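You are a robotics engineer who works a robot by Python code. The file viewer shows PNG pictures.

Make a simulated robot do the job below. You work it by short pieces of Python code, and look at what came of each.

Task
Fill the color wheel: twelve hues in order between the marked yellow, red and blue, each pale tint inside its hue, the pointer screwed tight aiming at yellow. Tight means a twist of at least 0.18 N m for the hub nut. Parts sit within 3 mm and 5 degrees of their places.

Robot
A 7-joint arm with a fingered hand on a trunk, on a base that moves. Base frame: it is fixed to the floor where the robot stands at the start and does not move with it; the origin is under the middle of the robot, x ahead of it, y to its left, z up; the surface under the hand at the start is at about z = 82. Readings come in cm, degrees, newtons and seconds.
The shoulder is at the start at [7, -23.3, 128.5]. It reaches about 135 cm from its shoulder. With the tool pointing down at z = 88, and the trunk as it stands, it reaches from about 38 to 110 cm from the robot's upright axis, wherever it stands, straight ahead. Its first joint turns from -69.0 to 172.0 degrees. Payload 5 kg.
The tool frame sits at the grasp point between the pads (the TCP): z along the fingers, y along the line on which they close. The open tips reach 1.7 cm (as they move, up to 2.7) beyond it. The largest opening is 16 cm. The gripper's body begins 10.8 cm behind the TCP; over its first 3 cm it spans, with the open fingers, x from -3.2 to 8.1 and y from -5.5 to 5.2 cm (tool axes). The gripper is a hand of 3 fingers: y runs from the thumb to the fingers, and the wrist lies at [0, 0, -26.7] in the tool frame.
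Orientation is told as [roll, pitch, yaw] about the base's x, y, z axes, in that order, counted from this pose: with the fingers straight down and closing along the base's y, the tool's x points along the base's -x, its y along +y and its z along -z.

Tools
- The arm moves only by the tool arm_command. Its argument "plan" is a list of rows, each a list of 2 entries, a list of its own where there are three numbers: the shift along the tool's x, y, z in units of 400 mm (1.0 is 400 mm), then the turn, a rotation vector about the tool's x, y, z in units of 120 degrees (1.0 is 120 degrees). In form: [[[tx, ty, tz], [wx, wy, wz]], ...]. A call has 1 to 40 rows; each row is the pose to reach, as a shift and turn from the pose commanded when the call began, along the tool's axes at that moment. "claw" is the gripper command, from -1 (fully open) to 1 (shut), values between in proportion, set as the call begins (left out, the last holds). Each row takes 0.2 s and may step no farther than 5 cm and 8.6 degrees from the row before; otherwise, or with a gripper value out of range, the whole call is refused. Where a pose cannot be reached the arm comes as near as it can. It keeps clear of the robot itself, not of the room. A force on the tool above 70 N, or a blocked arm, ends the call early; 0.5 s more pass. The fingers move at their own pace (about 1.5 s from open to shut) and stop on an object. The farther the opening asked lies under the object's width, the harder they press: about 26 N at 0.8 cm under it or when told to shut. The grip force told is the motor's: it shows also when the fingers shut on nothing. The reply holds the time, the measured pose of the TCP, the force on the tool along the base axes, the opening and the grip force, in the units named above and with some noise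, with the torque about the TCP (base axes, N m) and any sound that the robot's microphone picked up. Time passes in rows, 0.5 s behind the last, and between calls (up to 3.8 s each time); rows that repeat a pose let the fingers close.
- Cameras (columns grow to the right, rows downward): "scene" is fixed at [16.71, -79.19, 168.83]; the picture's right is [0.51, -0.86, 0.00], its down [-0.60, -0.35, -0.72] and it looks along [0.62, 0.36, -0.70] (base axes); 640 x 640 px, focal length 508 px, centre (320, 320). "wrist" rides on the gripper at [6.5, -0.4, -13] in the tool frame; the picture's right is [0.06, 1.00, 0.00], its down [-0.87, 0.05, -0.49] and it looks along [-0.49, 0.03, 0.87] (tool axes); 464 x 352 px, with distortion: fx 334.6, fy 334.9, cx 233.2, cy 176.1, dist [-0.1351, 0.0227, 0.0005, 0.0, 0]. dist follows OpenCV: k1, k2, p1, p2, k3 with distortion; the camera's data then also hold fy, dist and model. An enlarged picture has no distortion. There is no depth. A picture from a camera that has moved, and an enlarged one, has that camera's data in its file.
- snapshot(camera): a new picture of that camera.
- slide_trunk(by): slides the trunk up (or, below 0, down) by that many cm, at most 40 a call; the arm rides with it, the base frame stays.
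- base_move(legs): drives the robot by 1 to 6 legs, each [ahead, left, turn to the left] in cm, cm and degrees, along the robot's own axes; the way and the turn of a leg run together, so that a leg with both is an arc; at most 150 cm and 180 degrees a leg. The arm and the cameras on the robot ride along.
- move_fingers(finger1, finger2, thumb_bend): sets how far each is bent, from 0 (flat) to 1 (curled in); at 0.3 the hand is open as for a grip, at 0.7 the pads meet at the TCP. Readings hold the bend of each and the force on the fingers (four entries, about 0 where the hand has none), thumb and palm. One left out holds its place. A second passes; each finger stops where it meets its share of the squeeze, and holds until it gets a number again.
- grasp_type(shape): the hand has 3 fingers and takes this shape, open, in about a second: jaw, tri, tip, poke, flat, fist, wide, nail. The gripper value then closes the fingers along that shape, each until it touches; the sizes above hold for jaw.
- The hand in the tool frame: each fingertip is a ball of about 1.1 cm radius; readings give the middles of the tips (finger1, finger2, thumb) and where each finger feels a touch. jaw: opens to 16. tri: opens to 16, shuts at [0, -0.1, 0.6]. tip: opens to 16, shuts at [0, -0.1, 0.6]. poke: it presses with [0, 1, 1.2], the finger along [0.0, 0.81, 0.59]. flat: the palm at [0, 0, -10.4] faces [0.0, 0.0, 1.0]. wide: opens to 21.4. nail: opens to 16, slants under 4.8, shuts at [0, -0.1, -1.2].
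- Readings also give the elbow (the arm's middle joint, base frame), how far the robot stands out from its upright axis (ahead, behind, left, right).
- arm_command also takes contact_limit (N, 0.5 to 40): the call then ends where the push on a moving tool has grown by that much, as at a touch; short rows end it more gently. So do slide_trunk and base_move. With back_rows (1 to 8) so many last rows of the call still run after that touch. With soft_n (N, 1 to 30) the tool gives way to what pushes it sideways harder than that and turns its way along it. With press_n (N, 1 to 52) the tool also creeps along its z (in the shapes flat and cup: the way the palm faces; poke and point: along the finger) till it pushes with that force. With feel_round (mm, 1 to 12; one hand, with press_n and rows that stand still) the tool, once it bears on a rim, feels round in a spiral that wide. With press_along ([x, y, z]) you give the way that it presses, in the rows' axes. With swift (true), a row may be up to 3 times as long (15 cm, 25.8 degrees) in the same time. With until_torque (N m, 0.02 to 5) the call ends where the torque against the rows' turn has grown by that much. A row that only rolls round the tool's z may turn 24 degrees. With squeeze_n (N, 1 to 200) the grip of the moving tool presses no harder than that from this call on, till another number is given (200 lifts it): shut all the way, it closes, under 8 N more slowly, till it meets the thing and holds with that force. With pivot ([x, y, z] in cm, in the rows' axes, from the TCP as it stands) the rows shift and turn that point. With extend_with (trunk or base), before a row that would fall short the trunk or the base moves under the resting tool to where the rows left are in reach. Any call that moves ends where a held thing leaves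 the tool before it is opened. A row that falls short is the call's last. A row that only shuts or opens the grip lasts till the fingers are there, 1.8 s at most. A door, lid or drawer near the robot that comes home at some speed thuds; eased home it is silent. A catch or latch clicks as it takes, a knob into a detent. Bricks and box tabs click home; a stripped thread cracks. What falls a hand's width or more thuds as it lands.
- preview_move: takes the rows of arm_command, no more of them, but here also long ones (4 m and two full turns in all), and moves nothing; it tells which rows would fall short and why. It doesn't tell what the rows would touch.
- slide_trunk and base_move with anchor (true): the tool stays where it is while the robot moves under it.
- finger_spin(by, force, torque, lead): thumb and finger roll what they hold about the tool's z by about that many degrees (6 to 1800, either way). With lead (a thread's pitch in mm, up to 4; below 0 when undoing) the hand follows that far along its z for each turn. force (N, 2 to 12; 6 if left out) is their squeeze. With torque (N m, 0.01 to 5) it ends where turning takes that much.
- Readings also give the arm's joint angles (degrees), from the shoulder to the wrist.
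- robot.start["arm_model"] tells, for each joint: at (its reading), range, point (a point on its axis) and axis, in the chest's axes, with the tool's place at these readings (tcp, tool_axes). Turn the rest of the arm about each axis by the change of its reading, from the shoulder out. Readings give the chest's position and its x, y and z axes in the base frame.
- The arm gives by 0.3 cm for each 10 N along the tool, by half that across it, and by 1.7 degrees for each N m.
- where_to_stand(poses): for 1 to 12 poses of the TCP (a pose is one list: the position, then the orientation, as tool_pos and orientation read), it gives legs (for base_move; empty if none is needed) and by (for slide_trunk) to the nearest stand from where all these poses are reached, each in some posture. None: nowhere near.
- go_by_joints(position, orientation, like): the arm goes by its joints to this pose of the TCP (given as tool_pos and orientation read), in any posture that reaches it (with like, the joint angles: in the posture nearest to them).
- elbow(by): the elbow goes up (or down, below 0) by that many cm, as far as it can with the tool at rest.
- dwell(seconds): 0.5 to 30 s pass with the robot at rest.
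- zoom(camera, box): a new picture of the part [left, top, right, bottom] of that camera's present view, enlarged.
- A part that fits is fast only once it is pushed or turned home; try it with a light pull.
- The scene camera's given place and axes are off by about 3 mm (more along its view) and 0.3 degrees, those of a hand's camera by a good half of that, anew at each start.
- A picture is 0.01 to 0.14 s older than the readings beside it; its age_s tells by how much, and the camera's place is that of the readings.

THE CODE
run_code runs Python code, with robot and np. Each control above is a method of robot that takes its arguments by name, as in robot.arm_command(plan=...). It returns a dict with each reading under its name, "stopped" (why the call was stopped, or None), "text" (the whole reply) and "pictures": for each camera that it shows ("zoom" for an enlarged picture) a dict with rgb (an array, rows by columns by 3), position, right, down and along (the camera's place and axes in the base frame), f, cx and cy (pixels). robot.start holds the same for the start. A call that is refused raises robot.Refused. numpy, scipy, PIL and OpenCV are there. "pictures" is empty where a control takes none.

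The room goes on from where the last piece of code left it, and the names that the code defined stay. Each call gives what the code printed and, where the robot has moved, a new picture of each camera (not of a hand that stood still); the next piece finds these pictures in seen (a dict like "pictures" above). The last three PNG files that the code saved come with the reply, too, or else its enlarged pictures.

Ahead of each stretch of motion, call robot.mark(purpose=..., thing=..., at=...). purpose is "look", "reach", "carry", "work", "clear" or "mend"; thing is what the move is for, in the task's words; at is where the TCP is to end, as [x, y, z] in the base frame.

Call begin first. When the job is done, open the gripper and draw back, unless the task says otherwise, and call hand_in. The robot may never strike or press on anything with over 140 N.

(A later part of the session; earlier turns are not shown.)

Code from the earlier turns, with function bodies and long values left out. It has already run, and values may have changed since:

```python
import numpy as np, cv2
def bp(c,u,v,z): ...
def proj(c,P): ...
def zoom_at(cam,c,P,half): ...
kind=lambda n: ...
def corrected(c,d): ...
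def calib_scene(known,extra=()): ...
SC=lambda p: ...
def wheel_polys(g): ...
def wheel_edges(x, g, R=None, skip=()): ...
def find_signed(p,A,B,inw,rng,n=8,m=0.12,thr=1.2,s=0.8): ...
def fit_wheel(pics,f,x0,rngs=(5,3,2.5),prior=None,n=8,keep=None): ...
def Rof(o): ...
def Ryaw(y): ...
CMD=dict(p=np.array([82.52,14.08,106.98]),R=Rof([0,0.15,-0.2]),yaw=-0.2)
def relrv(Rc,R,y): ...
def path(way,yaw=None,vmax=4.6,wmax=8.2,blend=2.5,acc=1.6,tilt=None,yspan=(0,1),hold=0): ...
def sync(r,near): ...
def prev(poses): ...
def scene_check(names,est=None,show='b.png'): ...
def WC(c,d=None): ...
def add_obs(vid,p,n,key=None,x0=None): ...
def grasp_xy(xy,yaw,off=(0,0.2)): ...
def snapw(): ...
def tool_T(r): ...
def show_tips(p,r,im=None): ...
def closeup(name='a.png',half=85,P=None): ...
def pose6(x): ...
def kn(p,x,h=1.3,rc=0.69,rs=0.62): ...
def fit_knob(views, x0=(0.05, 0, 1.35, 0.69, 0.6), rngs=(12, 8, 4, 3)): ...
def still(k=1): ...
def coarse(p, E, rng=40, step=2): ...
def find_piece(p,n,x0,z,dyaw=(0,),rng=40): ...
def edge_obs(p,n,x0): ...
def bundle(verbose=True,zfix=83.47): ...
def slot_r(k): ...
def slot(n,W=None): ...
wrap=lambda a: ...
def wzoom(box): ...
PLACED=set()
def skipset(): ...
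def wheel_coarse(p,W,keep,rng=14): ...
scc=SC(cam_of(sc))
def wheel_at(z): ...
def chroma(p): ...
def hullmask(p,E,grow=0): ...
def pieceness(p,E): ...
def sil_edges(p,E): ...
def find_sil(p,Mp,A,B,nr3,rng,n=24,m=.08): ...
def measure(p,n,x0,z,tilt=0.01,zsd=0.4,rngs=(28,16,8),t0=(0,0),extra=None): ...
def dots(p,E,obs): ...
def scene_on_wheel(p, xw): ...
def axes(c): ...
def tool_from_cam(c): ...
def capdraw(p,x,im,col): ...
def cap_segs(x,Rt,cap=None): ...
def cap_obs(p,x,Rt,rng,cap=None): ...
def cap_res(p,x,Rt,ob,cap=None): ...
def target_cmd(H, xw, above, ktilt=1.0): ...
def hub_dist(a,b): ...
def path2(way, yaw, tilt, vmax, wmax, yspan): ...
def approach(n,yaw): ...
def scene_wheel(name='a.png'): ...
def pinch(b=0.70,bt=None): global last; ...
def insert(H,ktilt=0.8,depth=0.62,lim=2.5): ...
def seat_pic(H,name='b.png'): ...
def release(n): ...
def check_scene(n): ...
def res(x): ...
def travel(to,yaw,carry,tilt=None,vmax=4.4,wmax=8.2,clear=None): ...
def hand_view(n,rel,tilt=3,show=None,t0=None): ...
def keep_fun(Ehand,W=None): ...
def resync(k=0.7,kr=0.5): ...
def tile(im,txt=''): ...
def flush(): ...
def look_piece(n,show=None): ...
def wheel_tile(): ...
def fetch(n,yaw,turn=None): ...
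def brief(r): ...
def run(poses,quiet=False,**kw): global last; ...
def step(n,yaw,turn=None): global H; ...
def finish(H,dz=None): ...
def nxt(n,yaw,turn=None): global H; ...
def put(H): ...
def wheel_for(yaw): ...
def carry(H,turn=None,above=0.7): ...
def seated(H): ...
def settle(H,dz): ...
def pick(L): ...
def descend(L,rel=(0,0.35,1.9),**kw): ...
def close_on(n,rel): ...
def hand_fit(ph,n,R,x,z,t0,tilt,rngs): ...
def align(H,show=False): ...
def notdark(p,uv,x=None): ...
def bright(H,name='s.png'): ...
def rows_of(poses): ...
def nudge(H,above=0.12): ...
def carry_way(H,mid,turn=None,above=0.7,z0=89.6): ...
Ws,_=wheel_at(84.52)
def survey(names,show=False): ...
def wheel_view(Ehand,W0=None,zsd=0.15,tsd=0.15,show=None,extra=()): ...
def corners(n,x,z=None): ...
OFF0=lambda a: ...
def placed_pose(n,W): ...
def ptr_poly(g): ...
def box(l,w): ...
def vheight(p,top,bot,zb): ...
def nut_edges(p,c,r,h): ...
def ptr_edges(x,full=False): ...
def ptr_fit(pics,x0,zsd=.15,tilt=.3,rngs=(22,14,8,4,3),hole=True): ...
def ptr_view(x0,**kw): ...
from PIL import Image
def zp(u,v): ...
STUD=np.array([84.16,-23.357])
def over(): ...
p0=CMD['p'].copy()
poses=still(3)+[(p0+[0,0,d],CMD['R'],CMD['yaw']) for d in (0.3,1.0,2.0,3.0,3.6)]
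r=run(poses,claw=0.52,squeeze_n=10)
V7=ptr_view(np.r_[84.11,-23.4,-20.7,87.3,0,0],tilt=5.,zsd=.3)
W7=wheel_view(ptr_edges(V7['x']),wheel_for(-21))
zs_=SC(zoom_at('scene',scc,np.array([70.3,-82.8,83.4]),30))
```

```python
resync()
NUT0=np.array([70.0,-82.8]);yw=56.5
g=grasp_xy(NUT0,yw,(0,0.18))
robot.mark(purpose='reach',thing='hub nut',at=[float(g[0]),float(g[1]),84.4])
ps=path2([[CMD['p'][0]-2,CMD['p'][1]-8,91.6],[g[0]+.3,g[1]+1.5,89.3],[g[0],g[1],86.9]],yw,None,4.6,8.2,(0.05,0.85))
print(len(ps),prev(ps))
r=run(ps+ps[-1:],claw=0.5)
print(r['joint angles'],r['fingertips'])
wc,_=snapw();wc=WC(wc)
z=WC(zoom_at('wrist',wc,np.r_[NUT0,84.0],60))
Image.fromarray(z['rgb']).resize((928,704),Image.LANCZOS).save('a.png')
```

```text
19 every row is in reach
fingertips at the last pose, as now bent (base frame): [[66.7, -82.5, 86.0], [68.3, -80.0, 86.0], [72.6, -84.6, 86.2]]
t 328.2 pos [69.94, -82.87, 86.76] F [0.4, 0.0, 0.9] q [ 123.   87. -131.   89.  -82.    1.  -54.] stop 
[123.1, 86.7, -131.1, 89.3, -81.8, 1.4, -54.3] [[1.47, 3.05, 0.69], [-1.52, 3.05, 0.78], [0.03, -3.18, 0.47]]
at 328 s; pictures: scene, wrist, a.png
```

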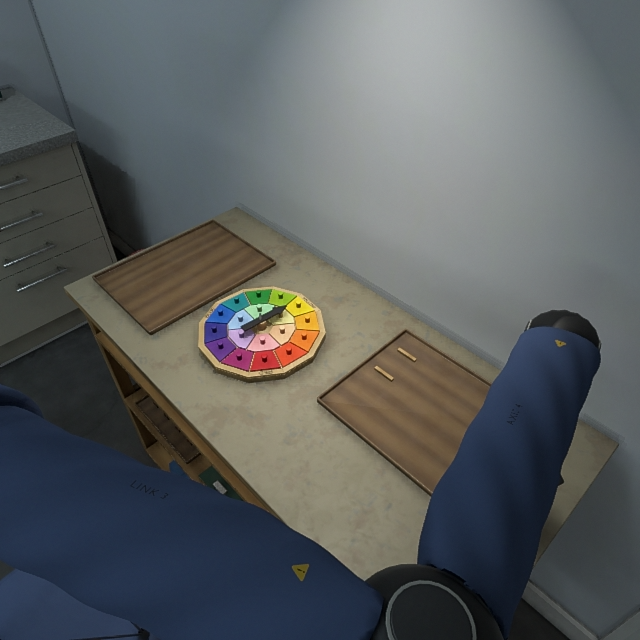

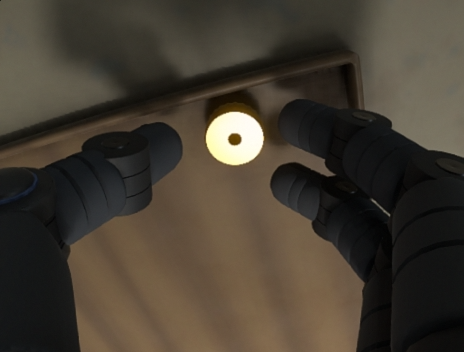

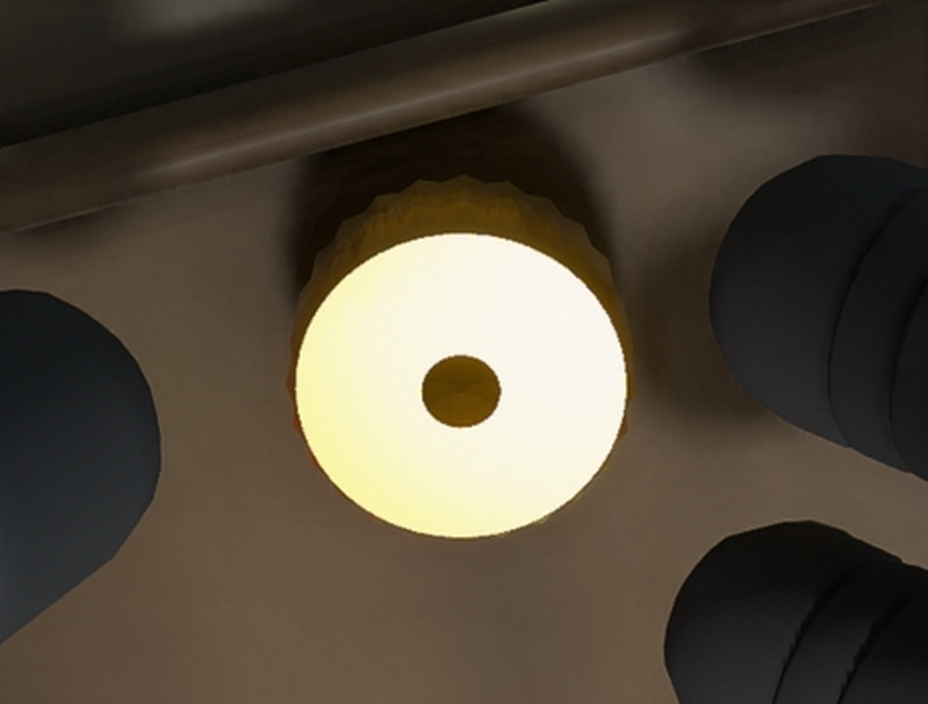

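```python
def bright_face(z,thr=None):
    g=cv2.GaussianBlur(z['rgb'][...,1].astype(np.float32),(0,0),.7)
    from skimage import measure
    return g
def contour_sub(g,thr):
    G=cv2.resize(g,None,fx=4,fy=4,interpolation=cv2.INTER_LINEAR)
    cs,h=cv2.findContours((G>thr).astype(np.uint8),cv2.RETR_CCOMP,cv2.CHAIN_APPROX_NONE)
    cs=sorted(cs,key=lambda c:-cv2.contourArea(c))
    return [(c[:,0,:]+.5)/4 for c in cs]
def circfit(P):
    A=np.c_[2*P[:,0],2*P[:,1],np.ones(len(P))];b=(P[:,:2]**2).sum(1);s=np.linalg.lstsq(A,b,rcond=None)[0]
    r=np.sqrt(s[2]+s[0]**2+s[1]**2);return s[:2],r,np.std(np.linalg.norm(P[:,:2]-s[:2],axis=1))
g_=cv2.GaussianBlur(z['rgb'][...,1].astype(np.float32),(0,0),.7)
cs=contour_sub(g_,160);ZN1=z;CS1=cs[:2]
R,t=tool_from_cam(wc);print('t',t,CMD['p'])
for zz in (83.9,84.1,84.3):
    for c in cs[:2]:
        c_,r_,e_=circfit(bp(z,c[:,0],c[:,1],zz));print(zz,c_.round(3),round(r_,3),round(e_,4),(R.T@(np.r_[c_,zz]-t)).round(2))
# knurl's foot on the floor
for uv in [(467,175),(416,180),(514,183),(377,195),(554,199),(343,220),(586,226)]:
    print(bp(z,np.array(uv[0]/2.),np.array(uv[1]*z['rgb'].shape[0]/704),82.62).round(2),end=' ')
P=np.array([bp(z,np.array(uv[0]/2.),np.array(uv[1]*z['rgb'].shape[0]/704),82.62) for uv in [(467,175),(416,180),(514,183),(377,195),(554,199),(343,220),(586,226),(608,258)]]);print(circfit(P))
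print(survey(sorted(PLACED)))
zz_=SC(robot.zoom(camera='scene',box=[192,262,332,402])['pictures']['zoom'])
Image.fromarray(zz_['rgb']).resize((900,900),Image.LANCZOS).save('a.png')
```

```text
[247, 218, 171]],

       [[201, 171, 216],
        [203, 172, 218],
        [203, 173, 217],
        ...,
        [248, 219, 172],
        [247, 218, 171],
        [246, 218, 171]],

       ...,

       [[ 69,  58,  36],
        [ 69,  58,  36],
        [ 70,  59,  37],
        ...,
        [ 87,  83,  70],
        [ 88,  83,  70],
        [ 90,  85,  72]],

       [[ 69,  58,  36],
        [ 68,  57,  35],
        [ 69,  58,  36],
        ...,
        [ 93,  88,  74],
        [ 94,  90,  76],
        [ 96,  91,  78]],

       [[ 66,  56,  34],
        [ 69,  58,  36],
        [ 69,  59,  36],
        ...,
        [100,  94,  79],
        [101,  96,  81],
        [103,  98,  83]]], shape=(440, 440, 3), dtype=uint8), array([[[ 94,  66,  39],
        [ 92,  65,  40],
        [ 89,  62,  38],
        ...,
        [240, 133,  50],
        [240, 132,  50],
        [240, 133,  49]],

       [[ 94,  66,  39],
        [ 92,  65,  38],
        [ 91,  64,  39],
        ...,
        [238, 131,  48],
        [240, 132,  49],
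        [239, 132,  49]],

       [[ 92,  64,  37],
        [ 93,  65,  38],
        [ 93,  66,  40],
        ...,
        [239, 132,  48],
        [239, 131,  49],
        [238, 131,  48]],

       ...,

       [[217, 190, 140],
        [210, 182, 130],
        [207, 179, 127],
        ...,
        [139, 132, 109],
        [140, 133, 110],
        [140, 132, 109]],

       [[216, 190, 140],
        [210, 183, 131],
        [206, 178, 126],
        ...,
        [140, 134, 110],
        [140, 133, 109],
        [140, 132, 108]],

       [[220, 194, 145],
        [212, 184, 132],
        [206, 178, 126],
        ...,
        [140, 134, 109],
        [140, 133, 109],
        [140, 133, 109]]], shape=(440, 440, 3), dtype=uint8), array([[[106,  60, 143],
        [106,  61, 143],
        [106,  60, 143],
        ...,
        [233, 164, 164],
        [233, 163, 164],
        [231, 161, 162]],

       [[105,  59, 142],
        [106,  60, 142],
        [104,  59, 141],
        ...,
        [232, 164, 164],
        [232, 162, 164],
        [232, 162, 163]],

       [[104,  58, 141],
        [105,  59, 141],
        [105,  60, 142],
        ...,
        [233, 164, 165],
        [231, 162, 163],
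        [231, 162, 162]],

       ...,

       [[130, 124, 103],
        [130, 124, 103],
        [129, 123, 104],
        ...,
        [ 79,  68,  44],
        [ 79,  68,  45],
        [ 79,  68,  44]],

       [[130, 124, 103],
        [130, 124, 103],
        [129, 123, 103],
        ...,
        [ 79,  68,  44],
        [ 78,  67,  44],
        [ 77,  67,  43]],

       [[131, 124, 104],
        [131, 124, 103],
        [131, 124, 104],
        ...,
        [ 78,  67,  43],
        [ 78,  67,  44],
        [ 77,  66,  43]]], shape=(440, 440, 3), dtype=uint8), array([[[106,  86,  66],
        [106,  87,  65],
        [106,  87,  65],
        ...,
        [133, 126, 104],
        [133, 127, 104],
        [133, 128, 104]],

       [[108,  88,  66],
        [106,  87,  65],
        [107,  88,  65],
        ...,
        [134, 126, 105],
        [132, 125, 103],
        [133, 127, 105]],

       [[107,  88,  65],
        [108,  88,  65],
        [107,  87,  64],
        ...,
        [134, 126, 104],
        [133, 126, 104],
        [132, 127, 104]],

       ...,

       [[ 45, 102, 192],
        [ 43, 100, 190],
        [ 44, 101, 190],
        ...,
        [ 58,  59,  58],
        [ 58,  58,  58],
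        [ 56,  56,  55]],

       [[ 45, 101, 191],
        [ 45, 102, 192],
        [ 44, 101, 190],
        ...,
        [ 57,  57,  57],
        [ 57,  57,  57],
        [ 57,  57,  56]],

       [[ 45, 102, 192],
        [ 45, 101, 191],
        [ 45, 101, 190],
        ...,
        [ 56,  57,  56],
        [ 56,  56,  56],
        [ 56,  57,  56]]], shape=(440, 440, 3), dtype=uint8), array([[[186, 160, 109],
        [187, 161, 109],
        [188, 161, 109],
        ...,
        [ 48,  53,  60],
        [ 48,  52,  59],
        [ 43,  48,  54]],

       [[187, 161, 109],
        [188, 161, 109],
        [187, 160, 109],
        ...,
        [ 48,  52,  58],
        [ 47,  50,  57],
        [ 43,  47,  53]],

       [[187, 161, 109],
        [187, 160, 109],
        [188, 160, 110],
        ...,
        [ 49,  51,  60],
        [ 50,  51,  60],
        [ 48,  50,  59]],

       ...,

       [[119, 119, 106],
        [118, 118, 105],
        [117, 117, 104],
        ...,
        [164,  59, 113],
        [163,  58, 112],
        [163,  58, 113]],

       [[118, 119, 106],
        [118, 117, 105],
        [117, 117, 104],
        ...,
        [163,  58, 112],
        [163,  58, 113],
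        [162,  58, 113]],

       [[120, 120, 107],
        [117, 117, 104],
        [119, 118, 106],
        ...,
        [164,  58, 113],
        [164,  58, 113],
        [164,  58, 114]]], shape=(440, 440, 3), dtype=uint8), array([[[214, 190, 141],
        [212, 189, 142],
        [207, 184, 138],
        ...,
        [146, 140, 116],
        [146, 140, 116],
        [147, 141, 116]],

       [[212, 187, 137],
        [208, 184, 134],
        [208, 185, 135],
        ...,
        [146, 141, 117],
        [147, 142, 117],
        [148, 143, 117]],

       [[207, 183, 133],
        [208, 184, 134],
        [209, 185, 135],
        ...,
        [146, 142, 117],
        [147, 142, 117],
        [147, 142, 117]],

       ...,

       [[233, 191, 143],
        [235, 193, 146],
        [233, 191, 144],
        ...,
        [244, 186,  60],
        [244, 186,  61],
        [244, 186,  61]],

       [[233, 191, 144],
        [234, 192, 145],
        [232, 190, 143],
        ...,
        [244, 187,  61],
        [243, 185,  61],
        [244, 186,  61]],

       [[234, 191, 144],
        [235, 193, 146],
        [233, 192, 145],
        ...,
        [244, 187,  62],
        [242, 185,  60],
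        [245, 188,  63]]], shape=(440, 440, 3), dtype=uint8), array([[[127, 122,  99],
        [128, 123, 100],
        [129, 124, 101],
        ...,
        [144, 137, 113],
        [142, 135, 111],
        [143, 136, 112]],

       [[129, 124, 101],
        [128, 124, 101],
        [130, 125, 102],
        ...,
        [143, 136, 112],
        [142, 135, 111],
        [142, 136, 112]],

       [[129, 124, 102],
        [129, 124, 101],
        [130, 125, 103],
        ...,
        [144, 137, 113],
        [143, 137, 113],
        [141, 135, 111]],

       ...,

       [[ 71,  73,  73],
        [ 58,  59,  58],
        [ 49,  49,  49],
        ...,
        [239, 177,  53],
        [240, 178,  54],
        [239, 179,  54]],

       [[ 72,  74,  73],
        [ 56,  56,  56],
        [ 49,  49,  49],
        ...,
        [238, 177,  53],
        [238, 177,  53],
        [238, 177,  53]],

       [[ 71,  72,  71],
        [ 56,  55,  55],
        [ 48,  48,  48],
        ...,
        [239, 178,  55],
        [241, 180,  56],
        [240, 179,  54]]], shape=(440, 440, 3), dtype=uint8), array([[[117, 153,  22],
        [116, 148,  25],
        [105, 134,  22],
        ...,
        [148, 140, 116],
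        [146, 139, 114],
        [147, 140, 115]],

       [[118, 151,  30],
        [104, 131,  23],
        [ 82, 105,  11],
        ...,
        [147, 140, 115],
        [148, 140, 115],
        [146, 138, 113]],

       [[102, 129,  23],
        [ 83, 105,  14],
        [ 60,  77,   1],
        ...,
        [150, 142, 117],
        [148, 140, 115],
        [148, 140, 116]],

       ...,

       [[ 75,  46,  24],
        [ 75,  47,  25],
        [ 75,  48,  26],
        ...,
        [127, 116,  96],
        [129, 119,  99],
        [129, 119, 100]],

       [[ 77,  48,  27],
        [ 77,  49,  27],
        [ 78,  50,  28],
        ...,
        [129, 118,  98],
        [129, 119,  99],
        [131, 121, 101]],

       [[ 79,  51,  29],
        [ 79,  51,  30],
        [ 78,  50,  28],
        ...,
        [129, 118,  97],
        [130, 119,  99],
        [129, 119,  99]]], shape=(440, 440, 3), dtype=uint8)]
at 328 s; pictures: a.png
```

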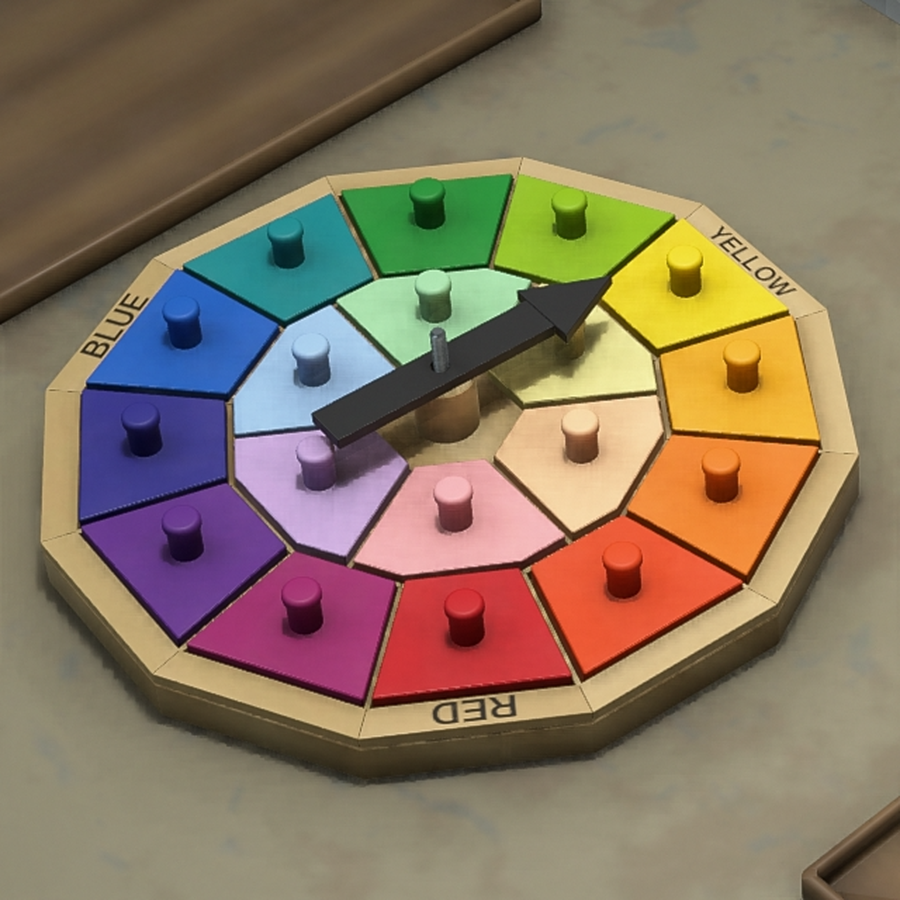

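```python
print('t',t,CMD['p'])
for zz in (83.9,84.1,84.3):
    for c in cs[:2]:
        c_,r_,e_=circfit(bp(z,c[:,0],c[:,1],zz));print(zz,c_.round(3),round(r_,3),round(e_,4),(R.T@(np.r_[c_,zz]-t)).round(2))
print(circfit(P))
_=survey(sorted(PLACED))
Image.fromarray(z['rgb']).resize((232,176)).save('a.png')
```

```text
t [ 70.101 -82.884  86.665] [ 70.15  -82.899  86.9  ]
83.9 [ 70.202 -82.497] 1.442 0.0023 [-0.38  0.14  2.76]
83.9 [ 70.203 -82.498] 0.347 0.002 [-0.38  0.14  2.76]
84.1 [ 70.16 -82.57] 1.424 0.0023 [-0.3   0.13  2.56]
84.1 [ 70.16  -82.571] 0.343 0.0019 [-0.3   0.13  2.56]
84.3 [ 70.117 -82.643] 1.405 0.0023 [-0.21  0.13  2.36]
84.3 [ 70.118 -82.644] 0.338 0.0019 [-0.21  0.13  2.36]
(array([ 70.195, -82.513]), np.float64(1.5560550627390901), np.float64(0.006521641764201797))
blue [-0.01 -0.09  0.09] 0.31 83 | bviolet [-0.02 -0.03  0.12] 0.49 82 | green [ 0.05 -0.05 -0.02] 0.29 79 | orange [-0.06  0.1  -0.12] 0.42 83 | pblue [ 0.03 -0.08 -0.18] 0.31 93 | pgreen [0.15 0.08 0.45] 0.12 79 | porange [-0.04  0.04  0.26] 0.18 123 | pred [-0.08 -0.02  0.84] 0.33 122 | pviolet [-0.06 -0.08  0.22] 0.23 115 | pyellow [ 0.04  0.06 -0.2 ] 0.34 81 | red [-0.14  0.01  0.05] 0.11 83 | rorange [-0.    0.11  0.04] 0.38 83 | rviolet [-0.06  0.   -0.09] 0.65 83 | teal [ 0.01 -0.01  0.09] 0.13 83 | violet [-0.04 -0.06  0.29] 0.42 83 | yellow [0.04 0.11 0.13] 0.28 82 | ygreen [0.07 0.06 0.12] 0.2 76 | yorange [-0.01  0.1   0.46] 0.32 83 |
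at 328 s; pictures: a.png
```

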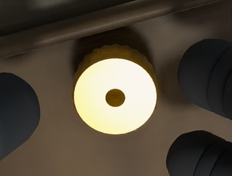

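```python
g=CMD['p']+CMD['R']@np.array([-0.35,-0.04,0])
R_=CMD['R'];y_=CMD['yaw'];p0=CMD['p'].copy()
zs=[86.4,85.8,85.25,84.9,84.7,84.55,84.45,84.35,84.25,84.15]
poses=[(np.r_[(p0+(g-p0)*min(1,(i+1)/2))[:2],z_],R_,y_) for i,z_ in enumerate(zs)]
r=run(poses,contact_limit=2.0)
print(r['finger forces'],r['fingertips'])
def nut_view(P0,rtop=1.44,show=True,half=50):
    wc,_=snapw();wc=WC(wc);R,t=tool_from_cam(wc);z=WC(zoom_at('wrist',wc,np.array(P0,float),half))
    if show: Image.fromarray(z['rgb']).resize((928,704),Image.LANCZOS).save('a.png')
    return z,R,t
z,R,t=nut_view([70.2,-82.5,83.9])
g_=cv2.GaussianBlur(z['rgb'][...,1].astype(np.float32),(0,0),.7)
cs=contour_sub(g_,150);print('t',t,CMD['p'])
for zz in (83.7,83.9,84.1):
    for c in cs[:2]:
        c_,r_,e_=circfit(bp(z,c[:,0],c[:,1],zz));print(zz,c_.round(3),round(r_,3),round(e_,4),(R.T@(np.r_[c_,zz]-t)).round(2))
```

```text
t 330.3 pos [70.07, -82.56, 84.46] F [-0.8, 0.4, 0.4] q [ 120.   86. -132.   89.  -79.    2.  -54.] stop stopped in row 7: the force on the tool changed by
[0.3, 0.0, 0.0, 0.0, 0.1, 0.1] [[1.47, 3.05, 0.69], [-1.52, 3.05, 0.78], [0.03, -3.18, 0.47]]
t [ 70.277 -82.653  84.463] [ 70.07 -82.56  84.46]
83.7 [ 70.248 -82.479] 1.476 0.0022 [-0.13  0.12  0.76]
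83.7 [ 70.25  -82.479] 0.355 0.0015 [-0.13  0.12  0.76]
83.9 [ 70.201 -82.559] 1.455 0.0021 [-0.04  0.12  0.56]
83.9 [ 70.203 -82.56 ] 0.349 0.0015 [-0.04  0.11  0.56]
84.1 [ 70.154 -82.64 ] 1.433 0.0021 [0.06 0.11 0.36]
84.1 [ 70.156 -82.641] 0.344 0.0014 [0.06 0.11 0.36]
at 330 s; pictures: scene, wrist, a.png
```

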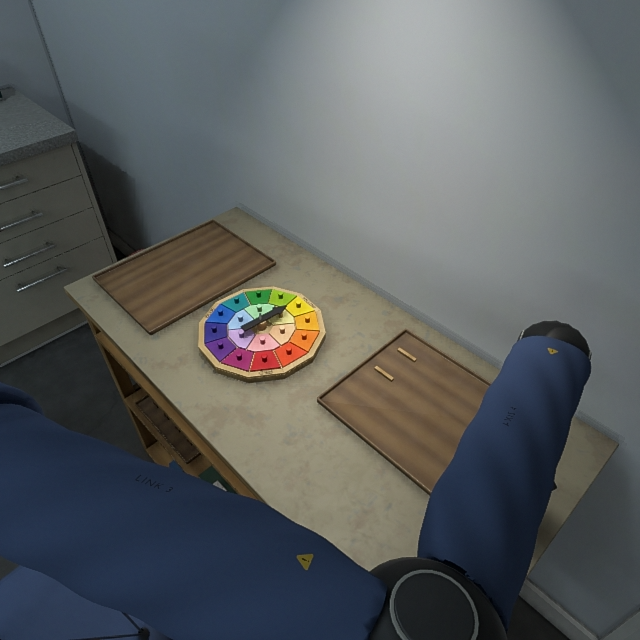

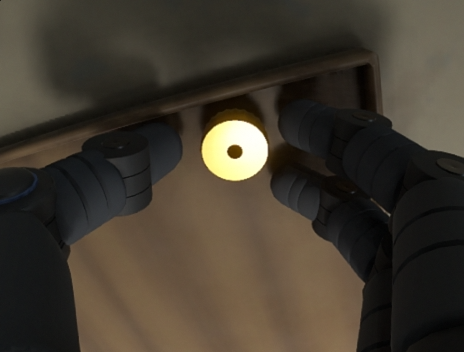

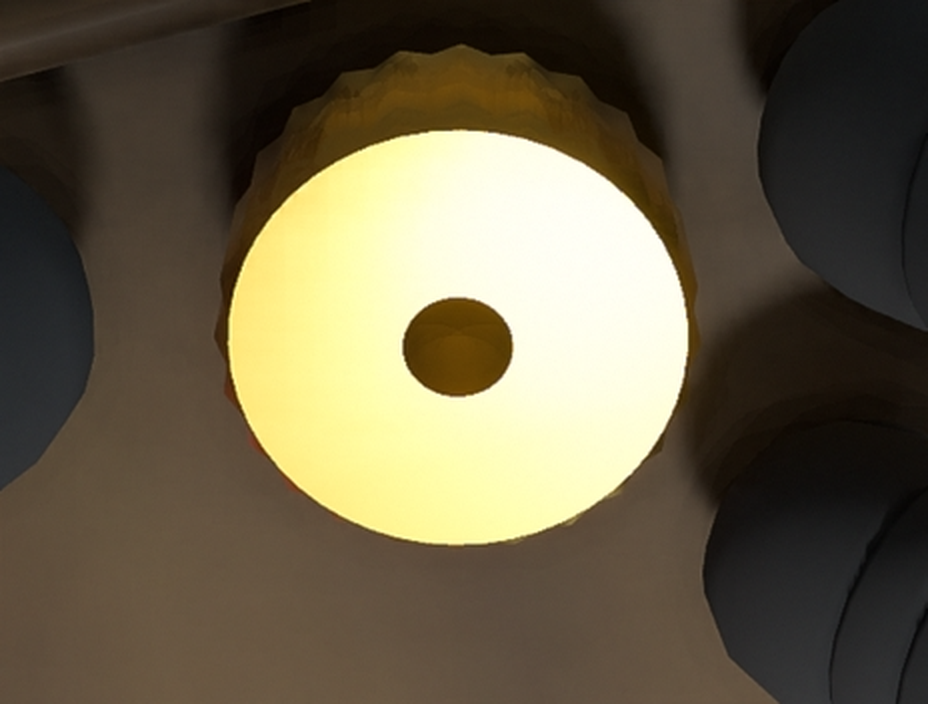

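```python
r=run(still(5),claw=1.0,squeeze_n=6)
print(r['finger_gap'],r['grasp_force'],r['finger forces'],r['fingertips'],r['contact_force'])
def nut_meas(P0,thr=None,show=True,half=50):
    z,R,t=nut_view(P0,show=show,half=half)
    g_=cv2.GaussianBlur(z['rgb'][...,1].astype(np.float32),(0,0),.7)
    cs=contour_sub(g_,150 if thr is None else thr)
    for dz in (0.3,0.5,0.7):
        for c in cs[:2]:
            c_,r_,e_=circfit(bp(z,c[:,0],c[:,1],t[2]-dz));print(dz,c_.round(3),round(r_,3),round(e_,4),(R.T@(np.r_[c_,t[2]-dz]-t)).round(2))
    print('t',t,CMD['p']);return z,R,t
z,R,t=nut_meas([70.2,-82.5,83.9])
```

```text
t 332.1 pos [70.09, -82.56, 84.47] F [0.3, -0.4, -0.1] q [ 120.   86. -132.   89.  -79.    2.  -54.] stop 
    ['mean force: [-0.06, 0.06, 0.67]', 'touch: [[1.09, 1.45, 0.79], [-0.85, 1.1, 0.62], [0.19, -1.33, 0.53]]']
1.95 5.3 [4.9, 1.5, 0.1, 0.0, 5.7, 0.1] [[1.51, 2.22, 0.79], [-1.51, 1.83, 0.61], [0.04, -2.29, 0.49]] [0.3, -0.4, -0.1]
0.3 [ 70.189 -82.719] 1.425 0.0059 [0.11 0.05 0.3 ]
0.3 [ 70.192 -82.72 ] 0.345 0.0015 [0.11 0.05 0.3 ]
0.5 [ 70.237 -82.639] 1.447 0.006 [0.02 0.06 0.5 ]
0.5 [ 70.239 -82.64 ] 0.35 0.0015 [0.02 0.06 0.5 ]
0.7 [ 70.284 -82.559] 1.469 0.0061 [-0.07  0.06  0.7 ]
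0.7 [ 70.287 -82.561] 0.355 0.0015 [-0.07  0.06  0.7 ]
t [ 70.296 -82.654  84.472] [ 70.07 -82.56  84.46]
at 332 s; pictures: scene, wrist, a.png
```

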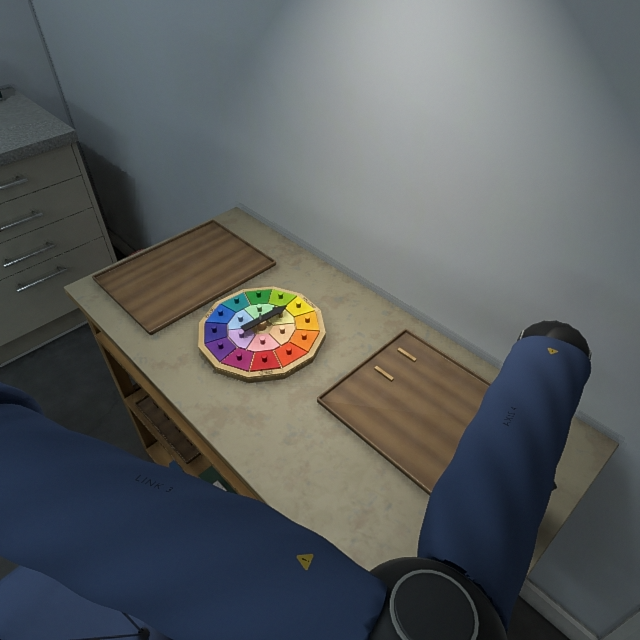

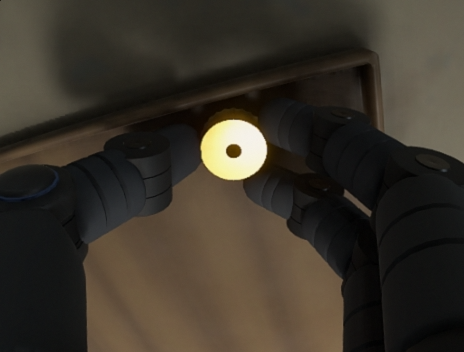

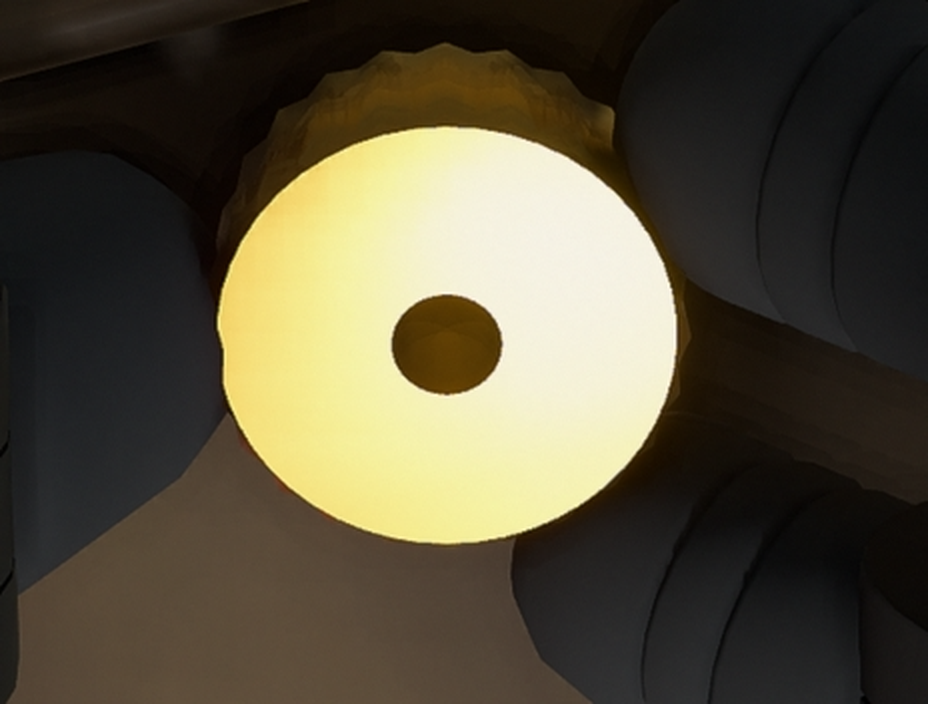

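```python
robot.mark(purpose='carry',thing='hub nut',at=[84.13,-23.41,90.6])
p0=CMD['p'].copy()
poses=[(p0+[0,0,dz],CMD['R'],CMD['yaw']) for dz in (0.25,0.8,1.5,2.1,2.4)]
r=run(poses)
print(r['finger_gap'],r['grasp_force'],r['finger forces'],r['fingertips'],r['contact_force'])
z,R,t=nut_meas([70.2,-82.6,86.4])
```

```text
t 333.4 pos [70.11, -82.66, 86.73] F [-0.8, -0.1, -0.8] q [ 122.   87. -130.   90.  -82.    1.  -54.] stop 
    ['touch: [[1.1, 1.41, 0.65], [-0.95, 1.12, 0.65], [0.19, -1.27, 0.53]]']
1.89 6.2 [4.4, 2.2, 0.1, 0.1, 6.3, 0.0] [[1.51, 2.22, 0.79], [-1.51, 1.83, 0.61], [0.03, -2.23, 0.55]] [-0.8, -0.1, -0.8]
0.3 [ 70.249 -82.705] 1.426 0.0078 [0.12 0.06 0.3 ]
0.3 [ 70.252 -82.707] 0.343 0.0014 [0.12 0.06 0.3 ]
0.5 [ 70.297 -82.625] 1.448 0.0079 [0.02 0.07 0.5 ]
0.5 [ 70.3   -82.627] 0.348 0.0015 [0.02 0.06 0.5 ]
0.7 [ 70.345 -82.545] 1.47 0.0081 [-0.07  0.07  0.7 ]
0.7 [ 70.347 -82.547] 0.353 0.0015 [-0.07  0.07  0.7 ]
t [ 70.363 -82.64   86.921] [ 70.07 -82.56  86.86]
at 333 s; pictures: scene, wrist, a.png
```

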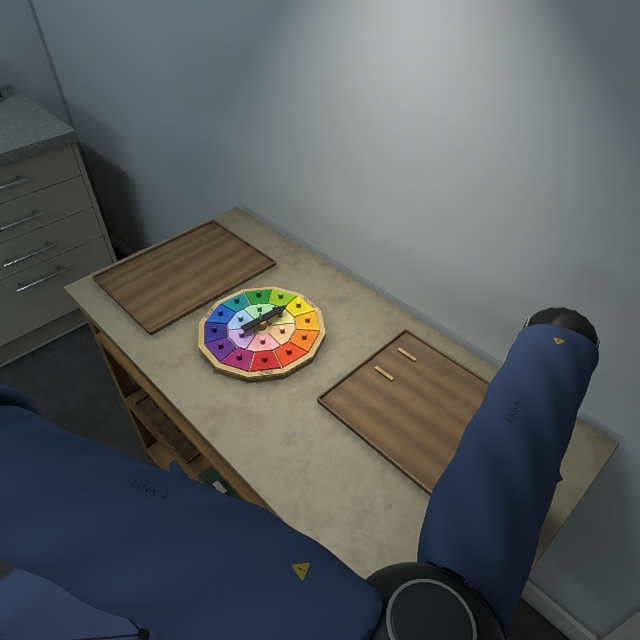

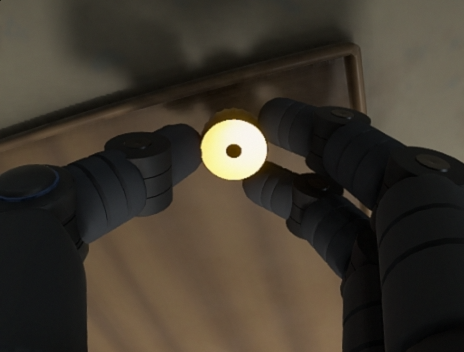

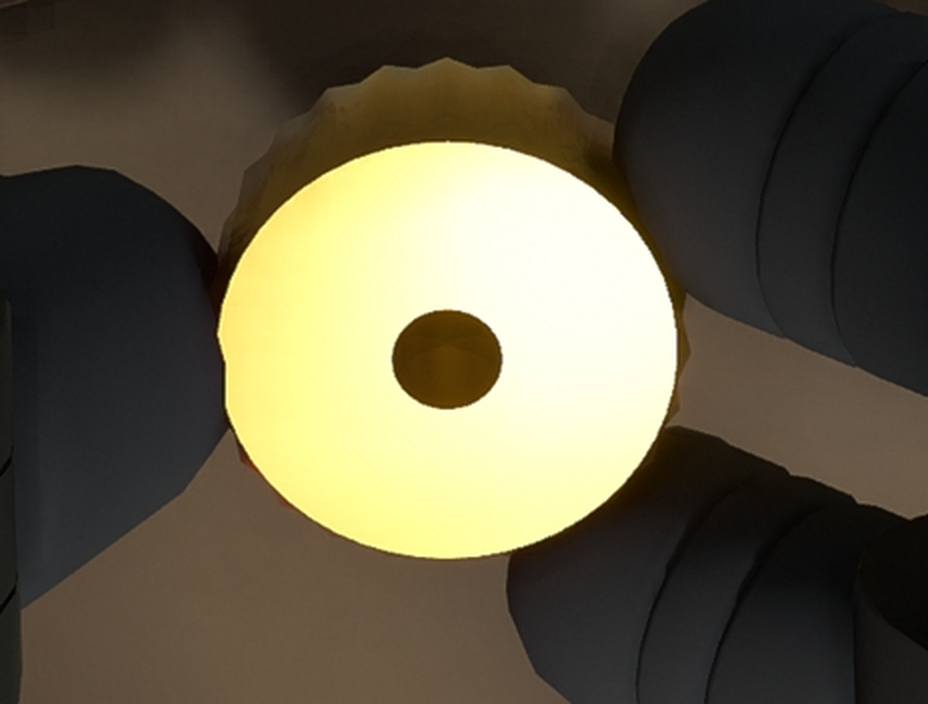

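```python
resync()
NREL=np.array([0.02,0.065,0.5])
yw=230.
stop=np.r_[STUD+(Ryaw(yw)@np.array([-3.2,0,0]))[:2],91.7]
ps=path2([[CMD['p'][0]+1.5,CMD['p'][1]+7,88.6],[80,-42,91.7],stop],yw,None,3.8,8.2,(0.0,0.97))
print(len(ps),prev(ps))
r=run(ps+ps[-1:])
print(r['finger_gap'],r['grasp_force'],r['finger forces'],r['joint angles'],r["joints allow a turn about the tool's z of"])
wc,_=snapw();wc=WC(wc);R,t=tool_from_cam(wc)
z=WC(zoom_at('wrist',wc,t+R@np.array([1.7,0,1.5]),70))
Image.fromarray(z['rgb']).resize((928,704),Image.LANCZOS).save('a.png')
```

```text
25 every row is in reach
fingertips at the last pose, as now bent (base frame): [[84.6, -26.0, 91.0], [82.4, -28.1, 91.1], [80.3, -24.3, 91.2]]
t 338.9 pos [82.0, -25.68, 91.83] F [0.2, -0.2, -0.5] q [ 112.   44. -121.  117.  -69.    8. -160.] stop 
    ['touch: [[1.06, 1.51, 0.63], [-0.97, 1.12, 0.62], [0.15, -1.28, 0.47]]']
1.88 6.3 [4.5, 2.3, 0.0, 0.1, 6.1, 0.0] [112.4, 44.1, -121.2, 116.8, -69.3, 7.5, -160.4] [330.0, -10.0]
at 339 s; pictures: scene, wrist, a.png
```

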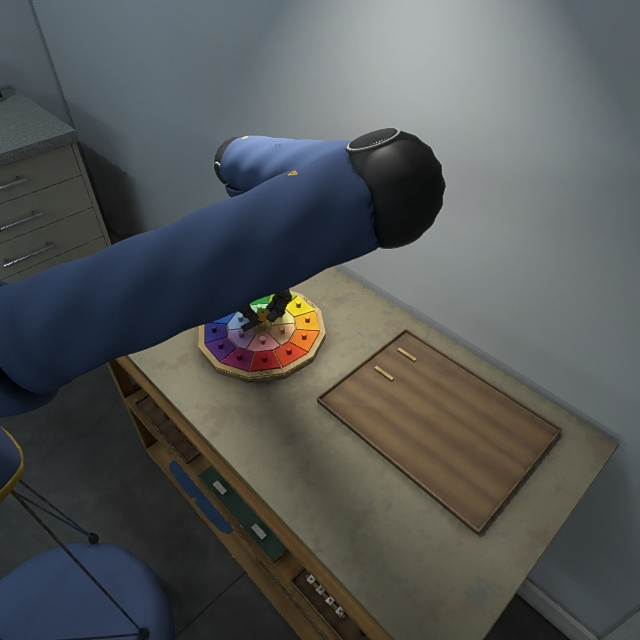

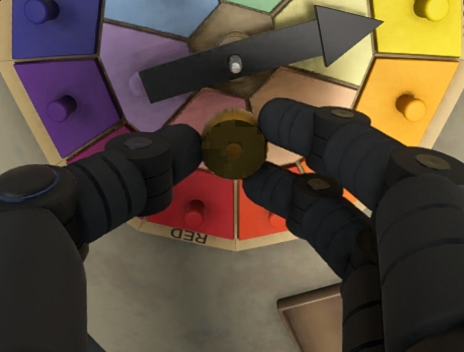

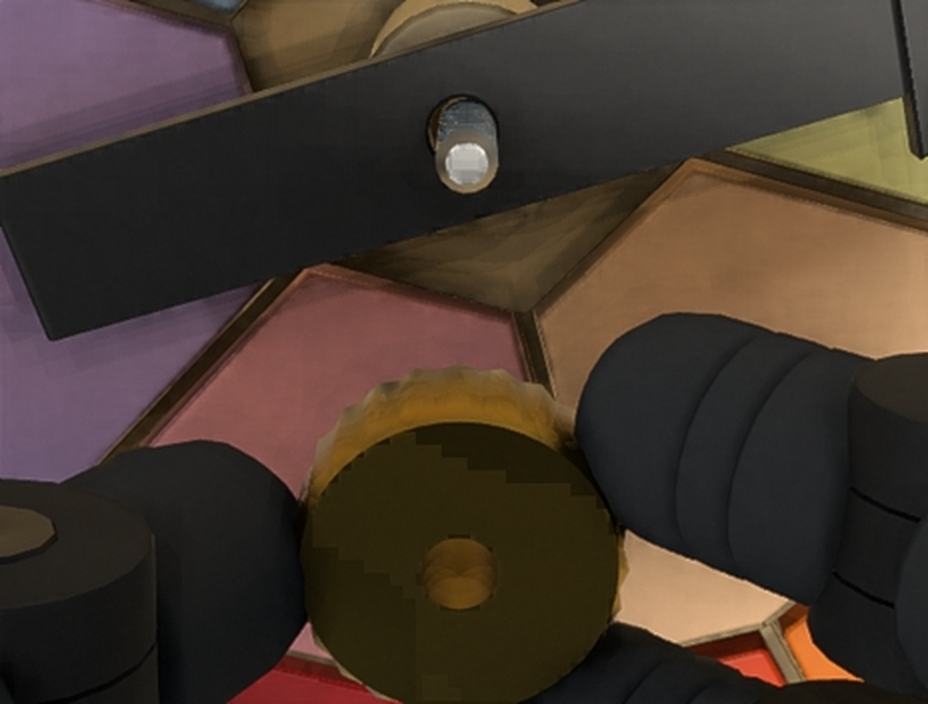

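```python
def zb(z,u,v,zz):
    s=z['rgb'].shape;return bp(z,np.array(u*s[1]/928.),np.array(v*s[0]/704.),zz)
print('t',t,CMD['p'],'tool z axis',R[:,2])
def hand_solids(R,t):
    a=np.linspace(0,2*np.pi,14)
    k=np.c_[NREL[0]+1.65*np.cos(a),NREL[1]+1.65*np.sin(a),0*a+.45]
    return [np.vstack([k,k+[0,0,1.45]])@R.T+t]
PX=np.r_[84.13,-23.4,-20.5,87.35,0,0]
def ptr_solids(x):
    E=ptr_edges(x);P=np.array([e[0] for e in E]);return [np.vstack([P,P-[0,0,.5]])]
W8=wheel_view(None,wheel_for(230),extra=hand_solids(R,t)+ptr_solids(PX));print(W8)
for zz in (88.95,89.1,89.25): print('tip',zz,zb(z,466,162,zz).round(3))
for dz in (0.4,0.5,0.6): 
    h=zb(z,460,573,t[2]-dz);print('hole',dz,h.round(3),(R.T@(h-t)).round(3))
for dz in (1.7,1.8,1.9):
    P=np.array([zb(z,u,v,t[2]-dz) for u,v in [(462,364),(418,369),(505,370),(377,385),(541,390),(343,409),(316,441)]]);c_,r_,e_=circfit(P);print('foot',dz,c_.round(3),round(r_,3),(R.T@(np.r_[c_,t[2]-dz]-t)).round(3), 'crest',(R.T@(P[0]-t)).round(3))
Image.fromarray(z['rgb']).resize((232,176)).save('a.png')
```

```text
t [ 82.008 -25.564  92.065] [ 82.103 -25.808  91.7  ] tool z axis [-0.003  0.007 -1.   ]
(array([ 84.014, -23.044,  84.534, -21.31 ,  -0.033,  -0.   ]), np.float64(0.5055832407135171), 179, 0)
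tip 88.95 [ 83.976 -23.085  88.95 ]
tip 89.1 [ 83.993 -23.062  89.1  ]
tip 89.25 [ 84.01 -23.04  89.25]
hole 0.4 [ 82.125 -25.53   91.665] [0.099 0.071 0.4  ]
hole 0.5 [ 82.097 -25.567  91.565] [0.053 0.074 0.5  ]
hole 0.6 [ 82.069 -25.604  91.465] [0.006 0.077 0.599]
foot 1.7 [ 82.089 -25.49 ] 1.511 [0.102 0.027 1.7  ] crest [ 1.619 -0.005  1.706]
foot 1.8 [ 82.064 -25.524] 1.522 [0.06 0.03 1.8 ] crest [ 1.587 -0.003  1.806]
foot 1.9 [ 82.038 -25.557] 1.532 [0.018 0.032 1.9  ] crest [ 1.556 -0.001  1.905]
at 339 s; pictures: a.png
```

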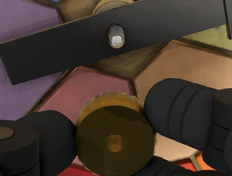

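```python
NREL=np.array([0.055,0.06,0.5])
g=CMD['p']+np.array([1.90,2.48,-0.72])
ps=path([g+[0,0,.4],g],None,vmax=1.3,blend=.3)
r=run(ps+ps[-1:])
def over_nut(show=True):
    wc,_=snapw();wc=WC(wc);R,t=tool_from_cam(wc);h=t+R@NREL
    z=WC(zoom_at('wrist',wc,h,45));Rz_,tz=tool_from_cam(WC(snapw()[0]))
    W=wheel_view(None,wheel_for(CMD['yaw']),extra=hand_solids(R,t)+ptr_solids(PX))
    hb=t+R@(NREL+[0,0,1.3])
    print('wheel',W[0].round(3),W[1:],'stud-bore',(W[0][:2]-hb[:2]).round(3),'tool-wheel z',round(t[2]-W[0][2],2),'t-cmd',(t-CMD['p']).round(2))
    im=np.clip(255*(z['rgb']/255.)**.7,0,255).astype(np.uint8)
    for rr in (.348,1.445):
        for a in np.linspace(0,2*np.pi,30):
            u=proj(z,t+R@(NREL+[rr*np.cos(a),rr*np.sin(a),0]));cv2.circle(im,(int(u[0]),int(u[1])),0,(0,255,255),-1)
    if show: Image.fromarray(im).resize((928,704),Image.LANCZOS).save('a.png')
    return W[0],R,t,z
W9,R,t,z=over_nut()
```

```text
t 340.3 pos [83.95, -23.24, 91.1] F [-0.1, -0.1, -0.6] q [ 111.   41. -120.  114.  -69.    7. -160.] stop 
    ['touch: [[1.07, 1.51, 0.69], [-0.87, 1.08, 0.58], [0.12, -1.26, 0.56]]']
wheel [ 84.097 -23.047  84.485 -21.196   0.083  -0.038] (np.float64(0.3413840139863673), 216, 0) stud-bore [0.058 0.14 ] tool-wheel z 6.7 t-cmd [-0.04  0.13  0.21]
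at 340 s; pictures: scene, wrist, a.png
```

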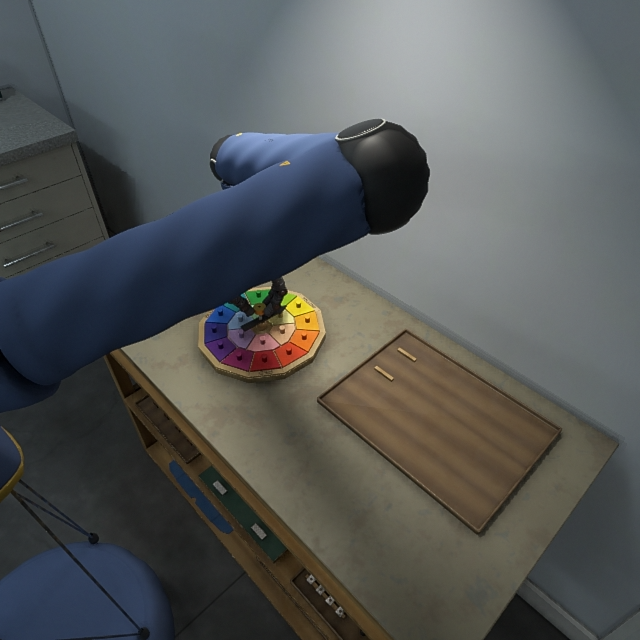

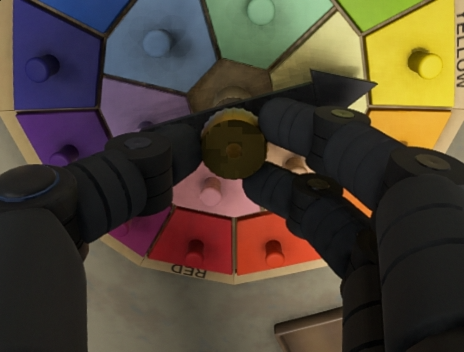

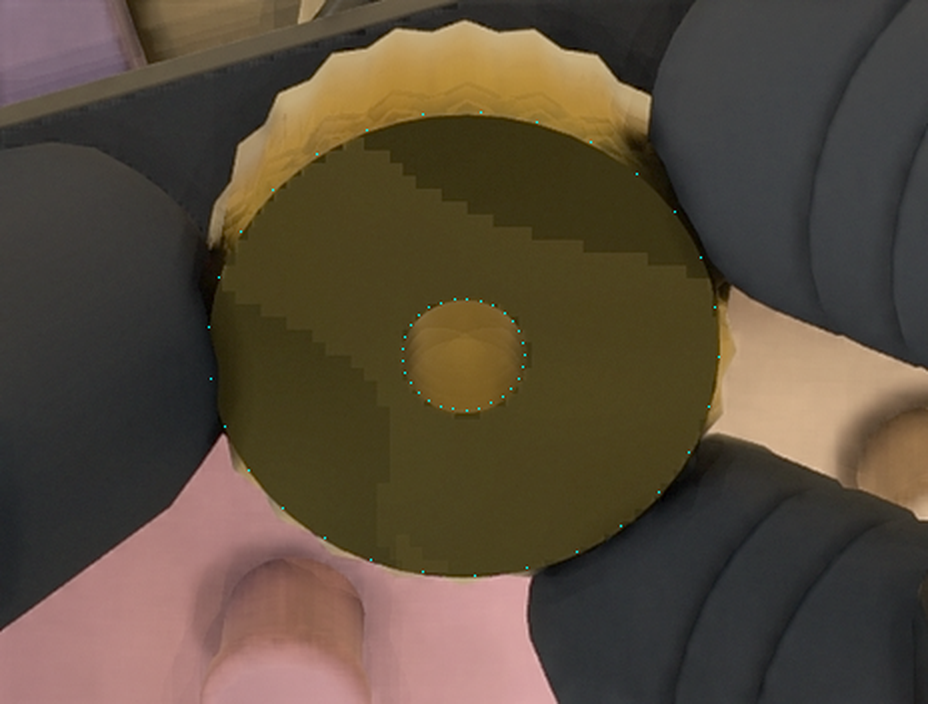

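```python
g=CMD['p']+np.array([0.05,0.12,-0.1])
r=run([((CMD['p']+g)/2,CMD['R'],CMD['yaw']),(g,CMD['R'],CMD['yaw'])],contact_limit=2.)
W9,R,t,z=over_nut(show=False)
zs_=SC(zoom_at('scene',scc,np.r_[Ws[:2],89.],22))
Image.fromarray(np.clip(255*(zs_['rgb']/255.)**.7,0,255).astype(np.uint8)).save('a.png')
```

```text
t 341.1 pos [83.87, -23.21, 91.01] F [-1.2, -0.5, -1.1] q [ 111.   41. -120.  114.  -69.    7. -159.] stop 
    ['touch: [[1.08, 1.49, 0.68], [-0.89, 1.1, 0.6], [0.21, -1.29, 0.52]]']
wheel [ 84.236 -23.185  84.397 -21.326  -0.005  -0.073] (np.float64(0.32241224191334755), 216, 0) stud-bore [ 0.061 -0.038] tool-wheel z 6.63 t-cmd [0.04 0.06 0.15]
at 341 s; pictures: scene, wrist, a.png
```

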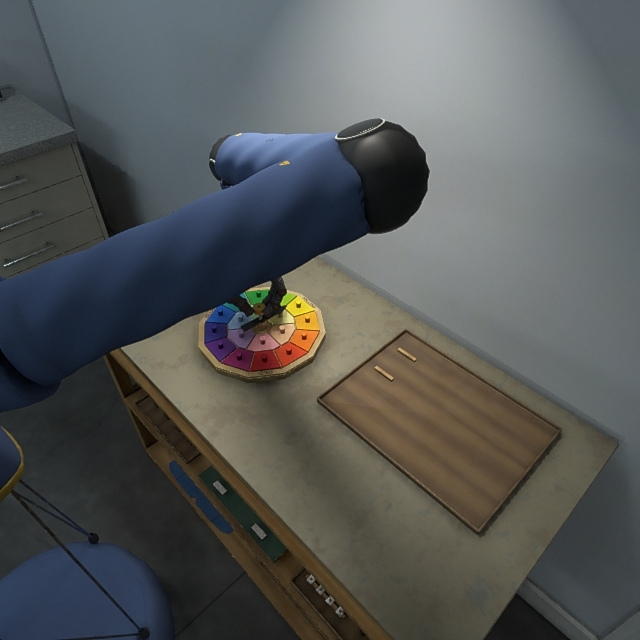

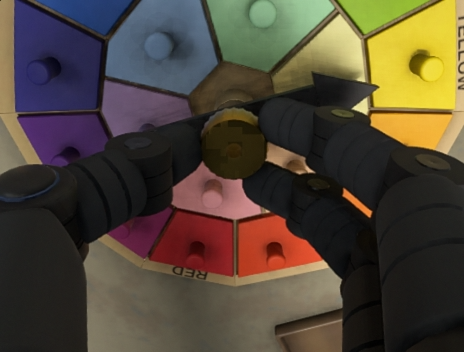

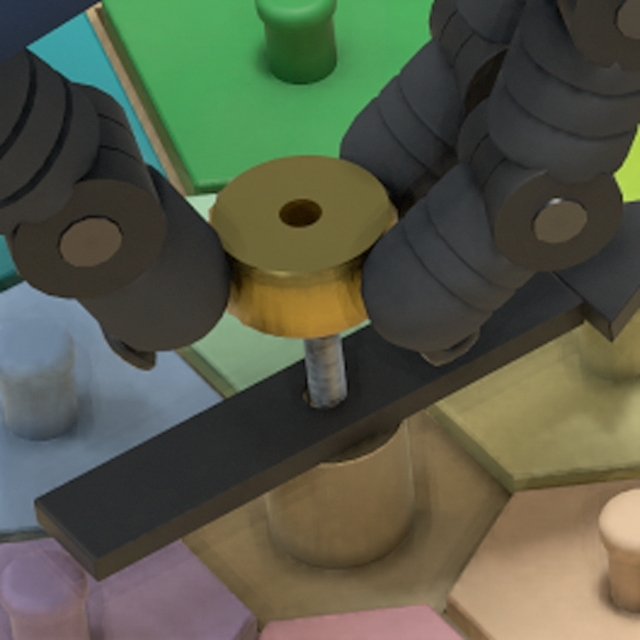

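```python
p0=CMD['p'].copy()+np.array([0.035,-0.02,0])
poses=[(p0-[0,0,d],CMD['R'],CMD['yaw']) for d in np.arange(0.1,1.9,0.1)]
r=run(poses,contact_limit=2.5)
print(r['finger forces'],r['contact_force'],r['text'].split('\n')[-3:])
W9,R,t,z=over_nut(show=False)
def sview(half=22,zc=88.5,save='a.png'):
    zs_=SC(zoom_at('scene',scc,np.r_[Ws[:2],zc],half))
    im=np.clip(255*(zs_['rgb']/255.)**.7,0,255).astype(np.uint8)
    if save: Image.fromarray(im).save(save)
    return zs_,im
zs1,im1=sview()
Image.fromarray(np.hstack([im1[:640,:640],cv2.resize(np.clip(255*(z['rgb']/255.)**.7,0,255).astype(np.uint8),(843,640))])).save('a.png')
```

```text
t 342.6 pos [83.89, -23.19, 90.7] F [-0.4, 0.1, -0.1] q [ 110.   41. -120.  114.  -69.    7. -160.] stop stopped in row 5: the force on the tool changed by
    ['touch: [[1.13, 1.5, 0.67], [-0.88, 1.11, 0.55], [0.21, -1.27, 0.47]]']
[4.4, 2.6, 0.0, 0.0, 6.6, 0.1] [-0.4, 0.1, -0.1] ['chest position: [14.79, -0.54, 128.23]', 'chest axes: [[1.0, -0.0017, -0.0044], [0.0017, 1.0, 0.0041], [0.0044, -0.0041, 1.0]]', "stopped in row 5: the force on the tool changed by as much as was asked; the commanded pose now lies on the row's line, as far along as the tool got"]
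wheel [ 84.059 -23.128  84.451 -21.32    0.037  -0.011] (np.float64(0.2965412303450289), 214, 0) stud-bore [-0.02   0.027] tool-wheel z 6.4 t-cmd [0.11 0.03 0.16]
at 343 s; pictures: scene, wrist, a.png
```

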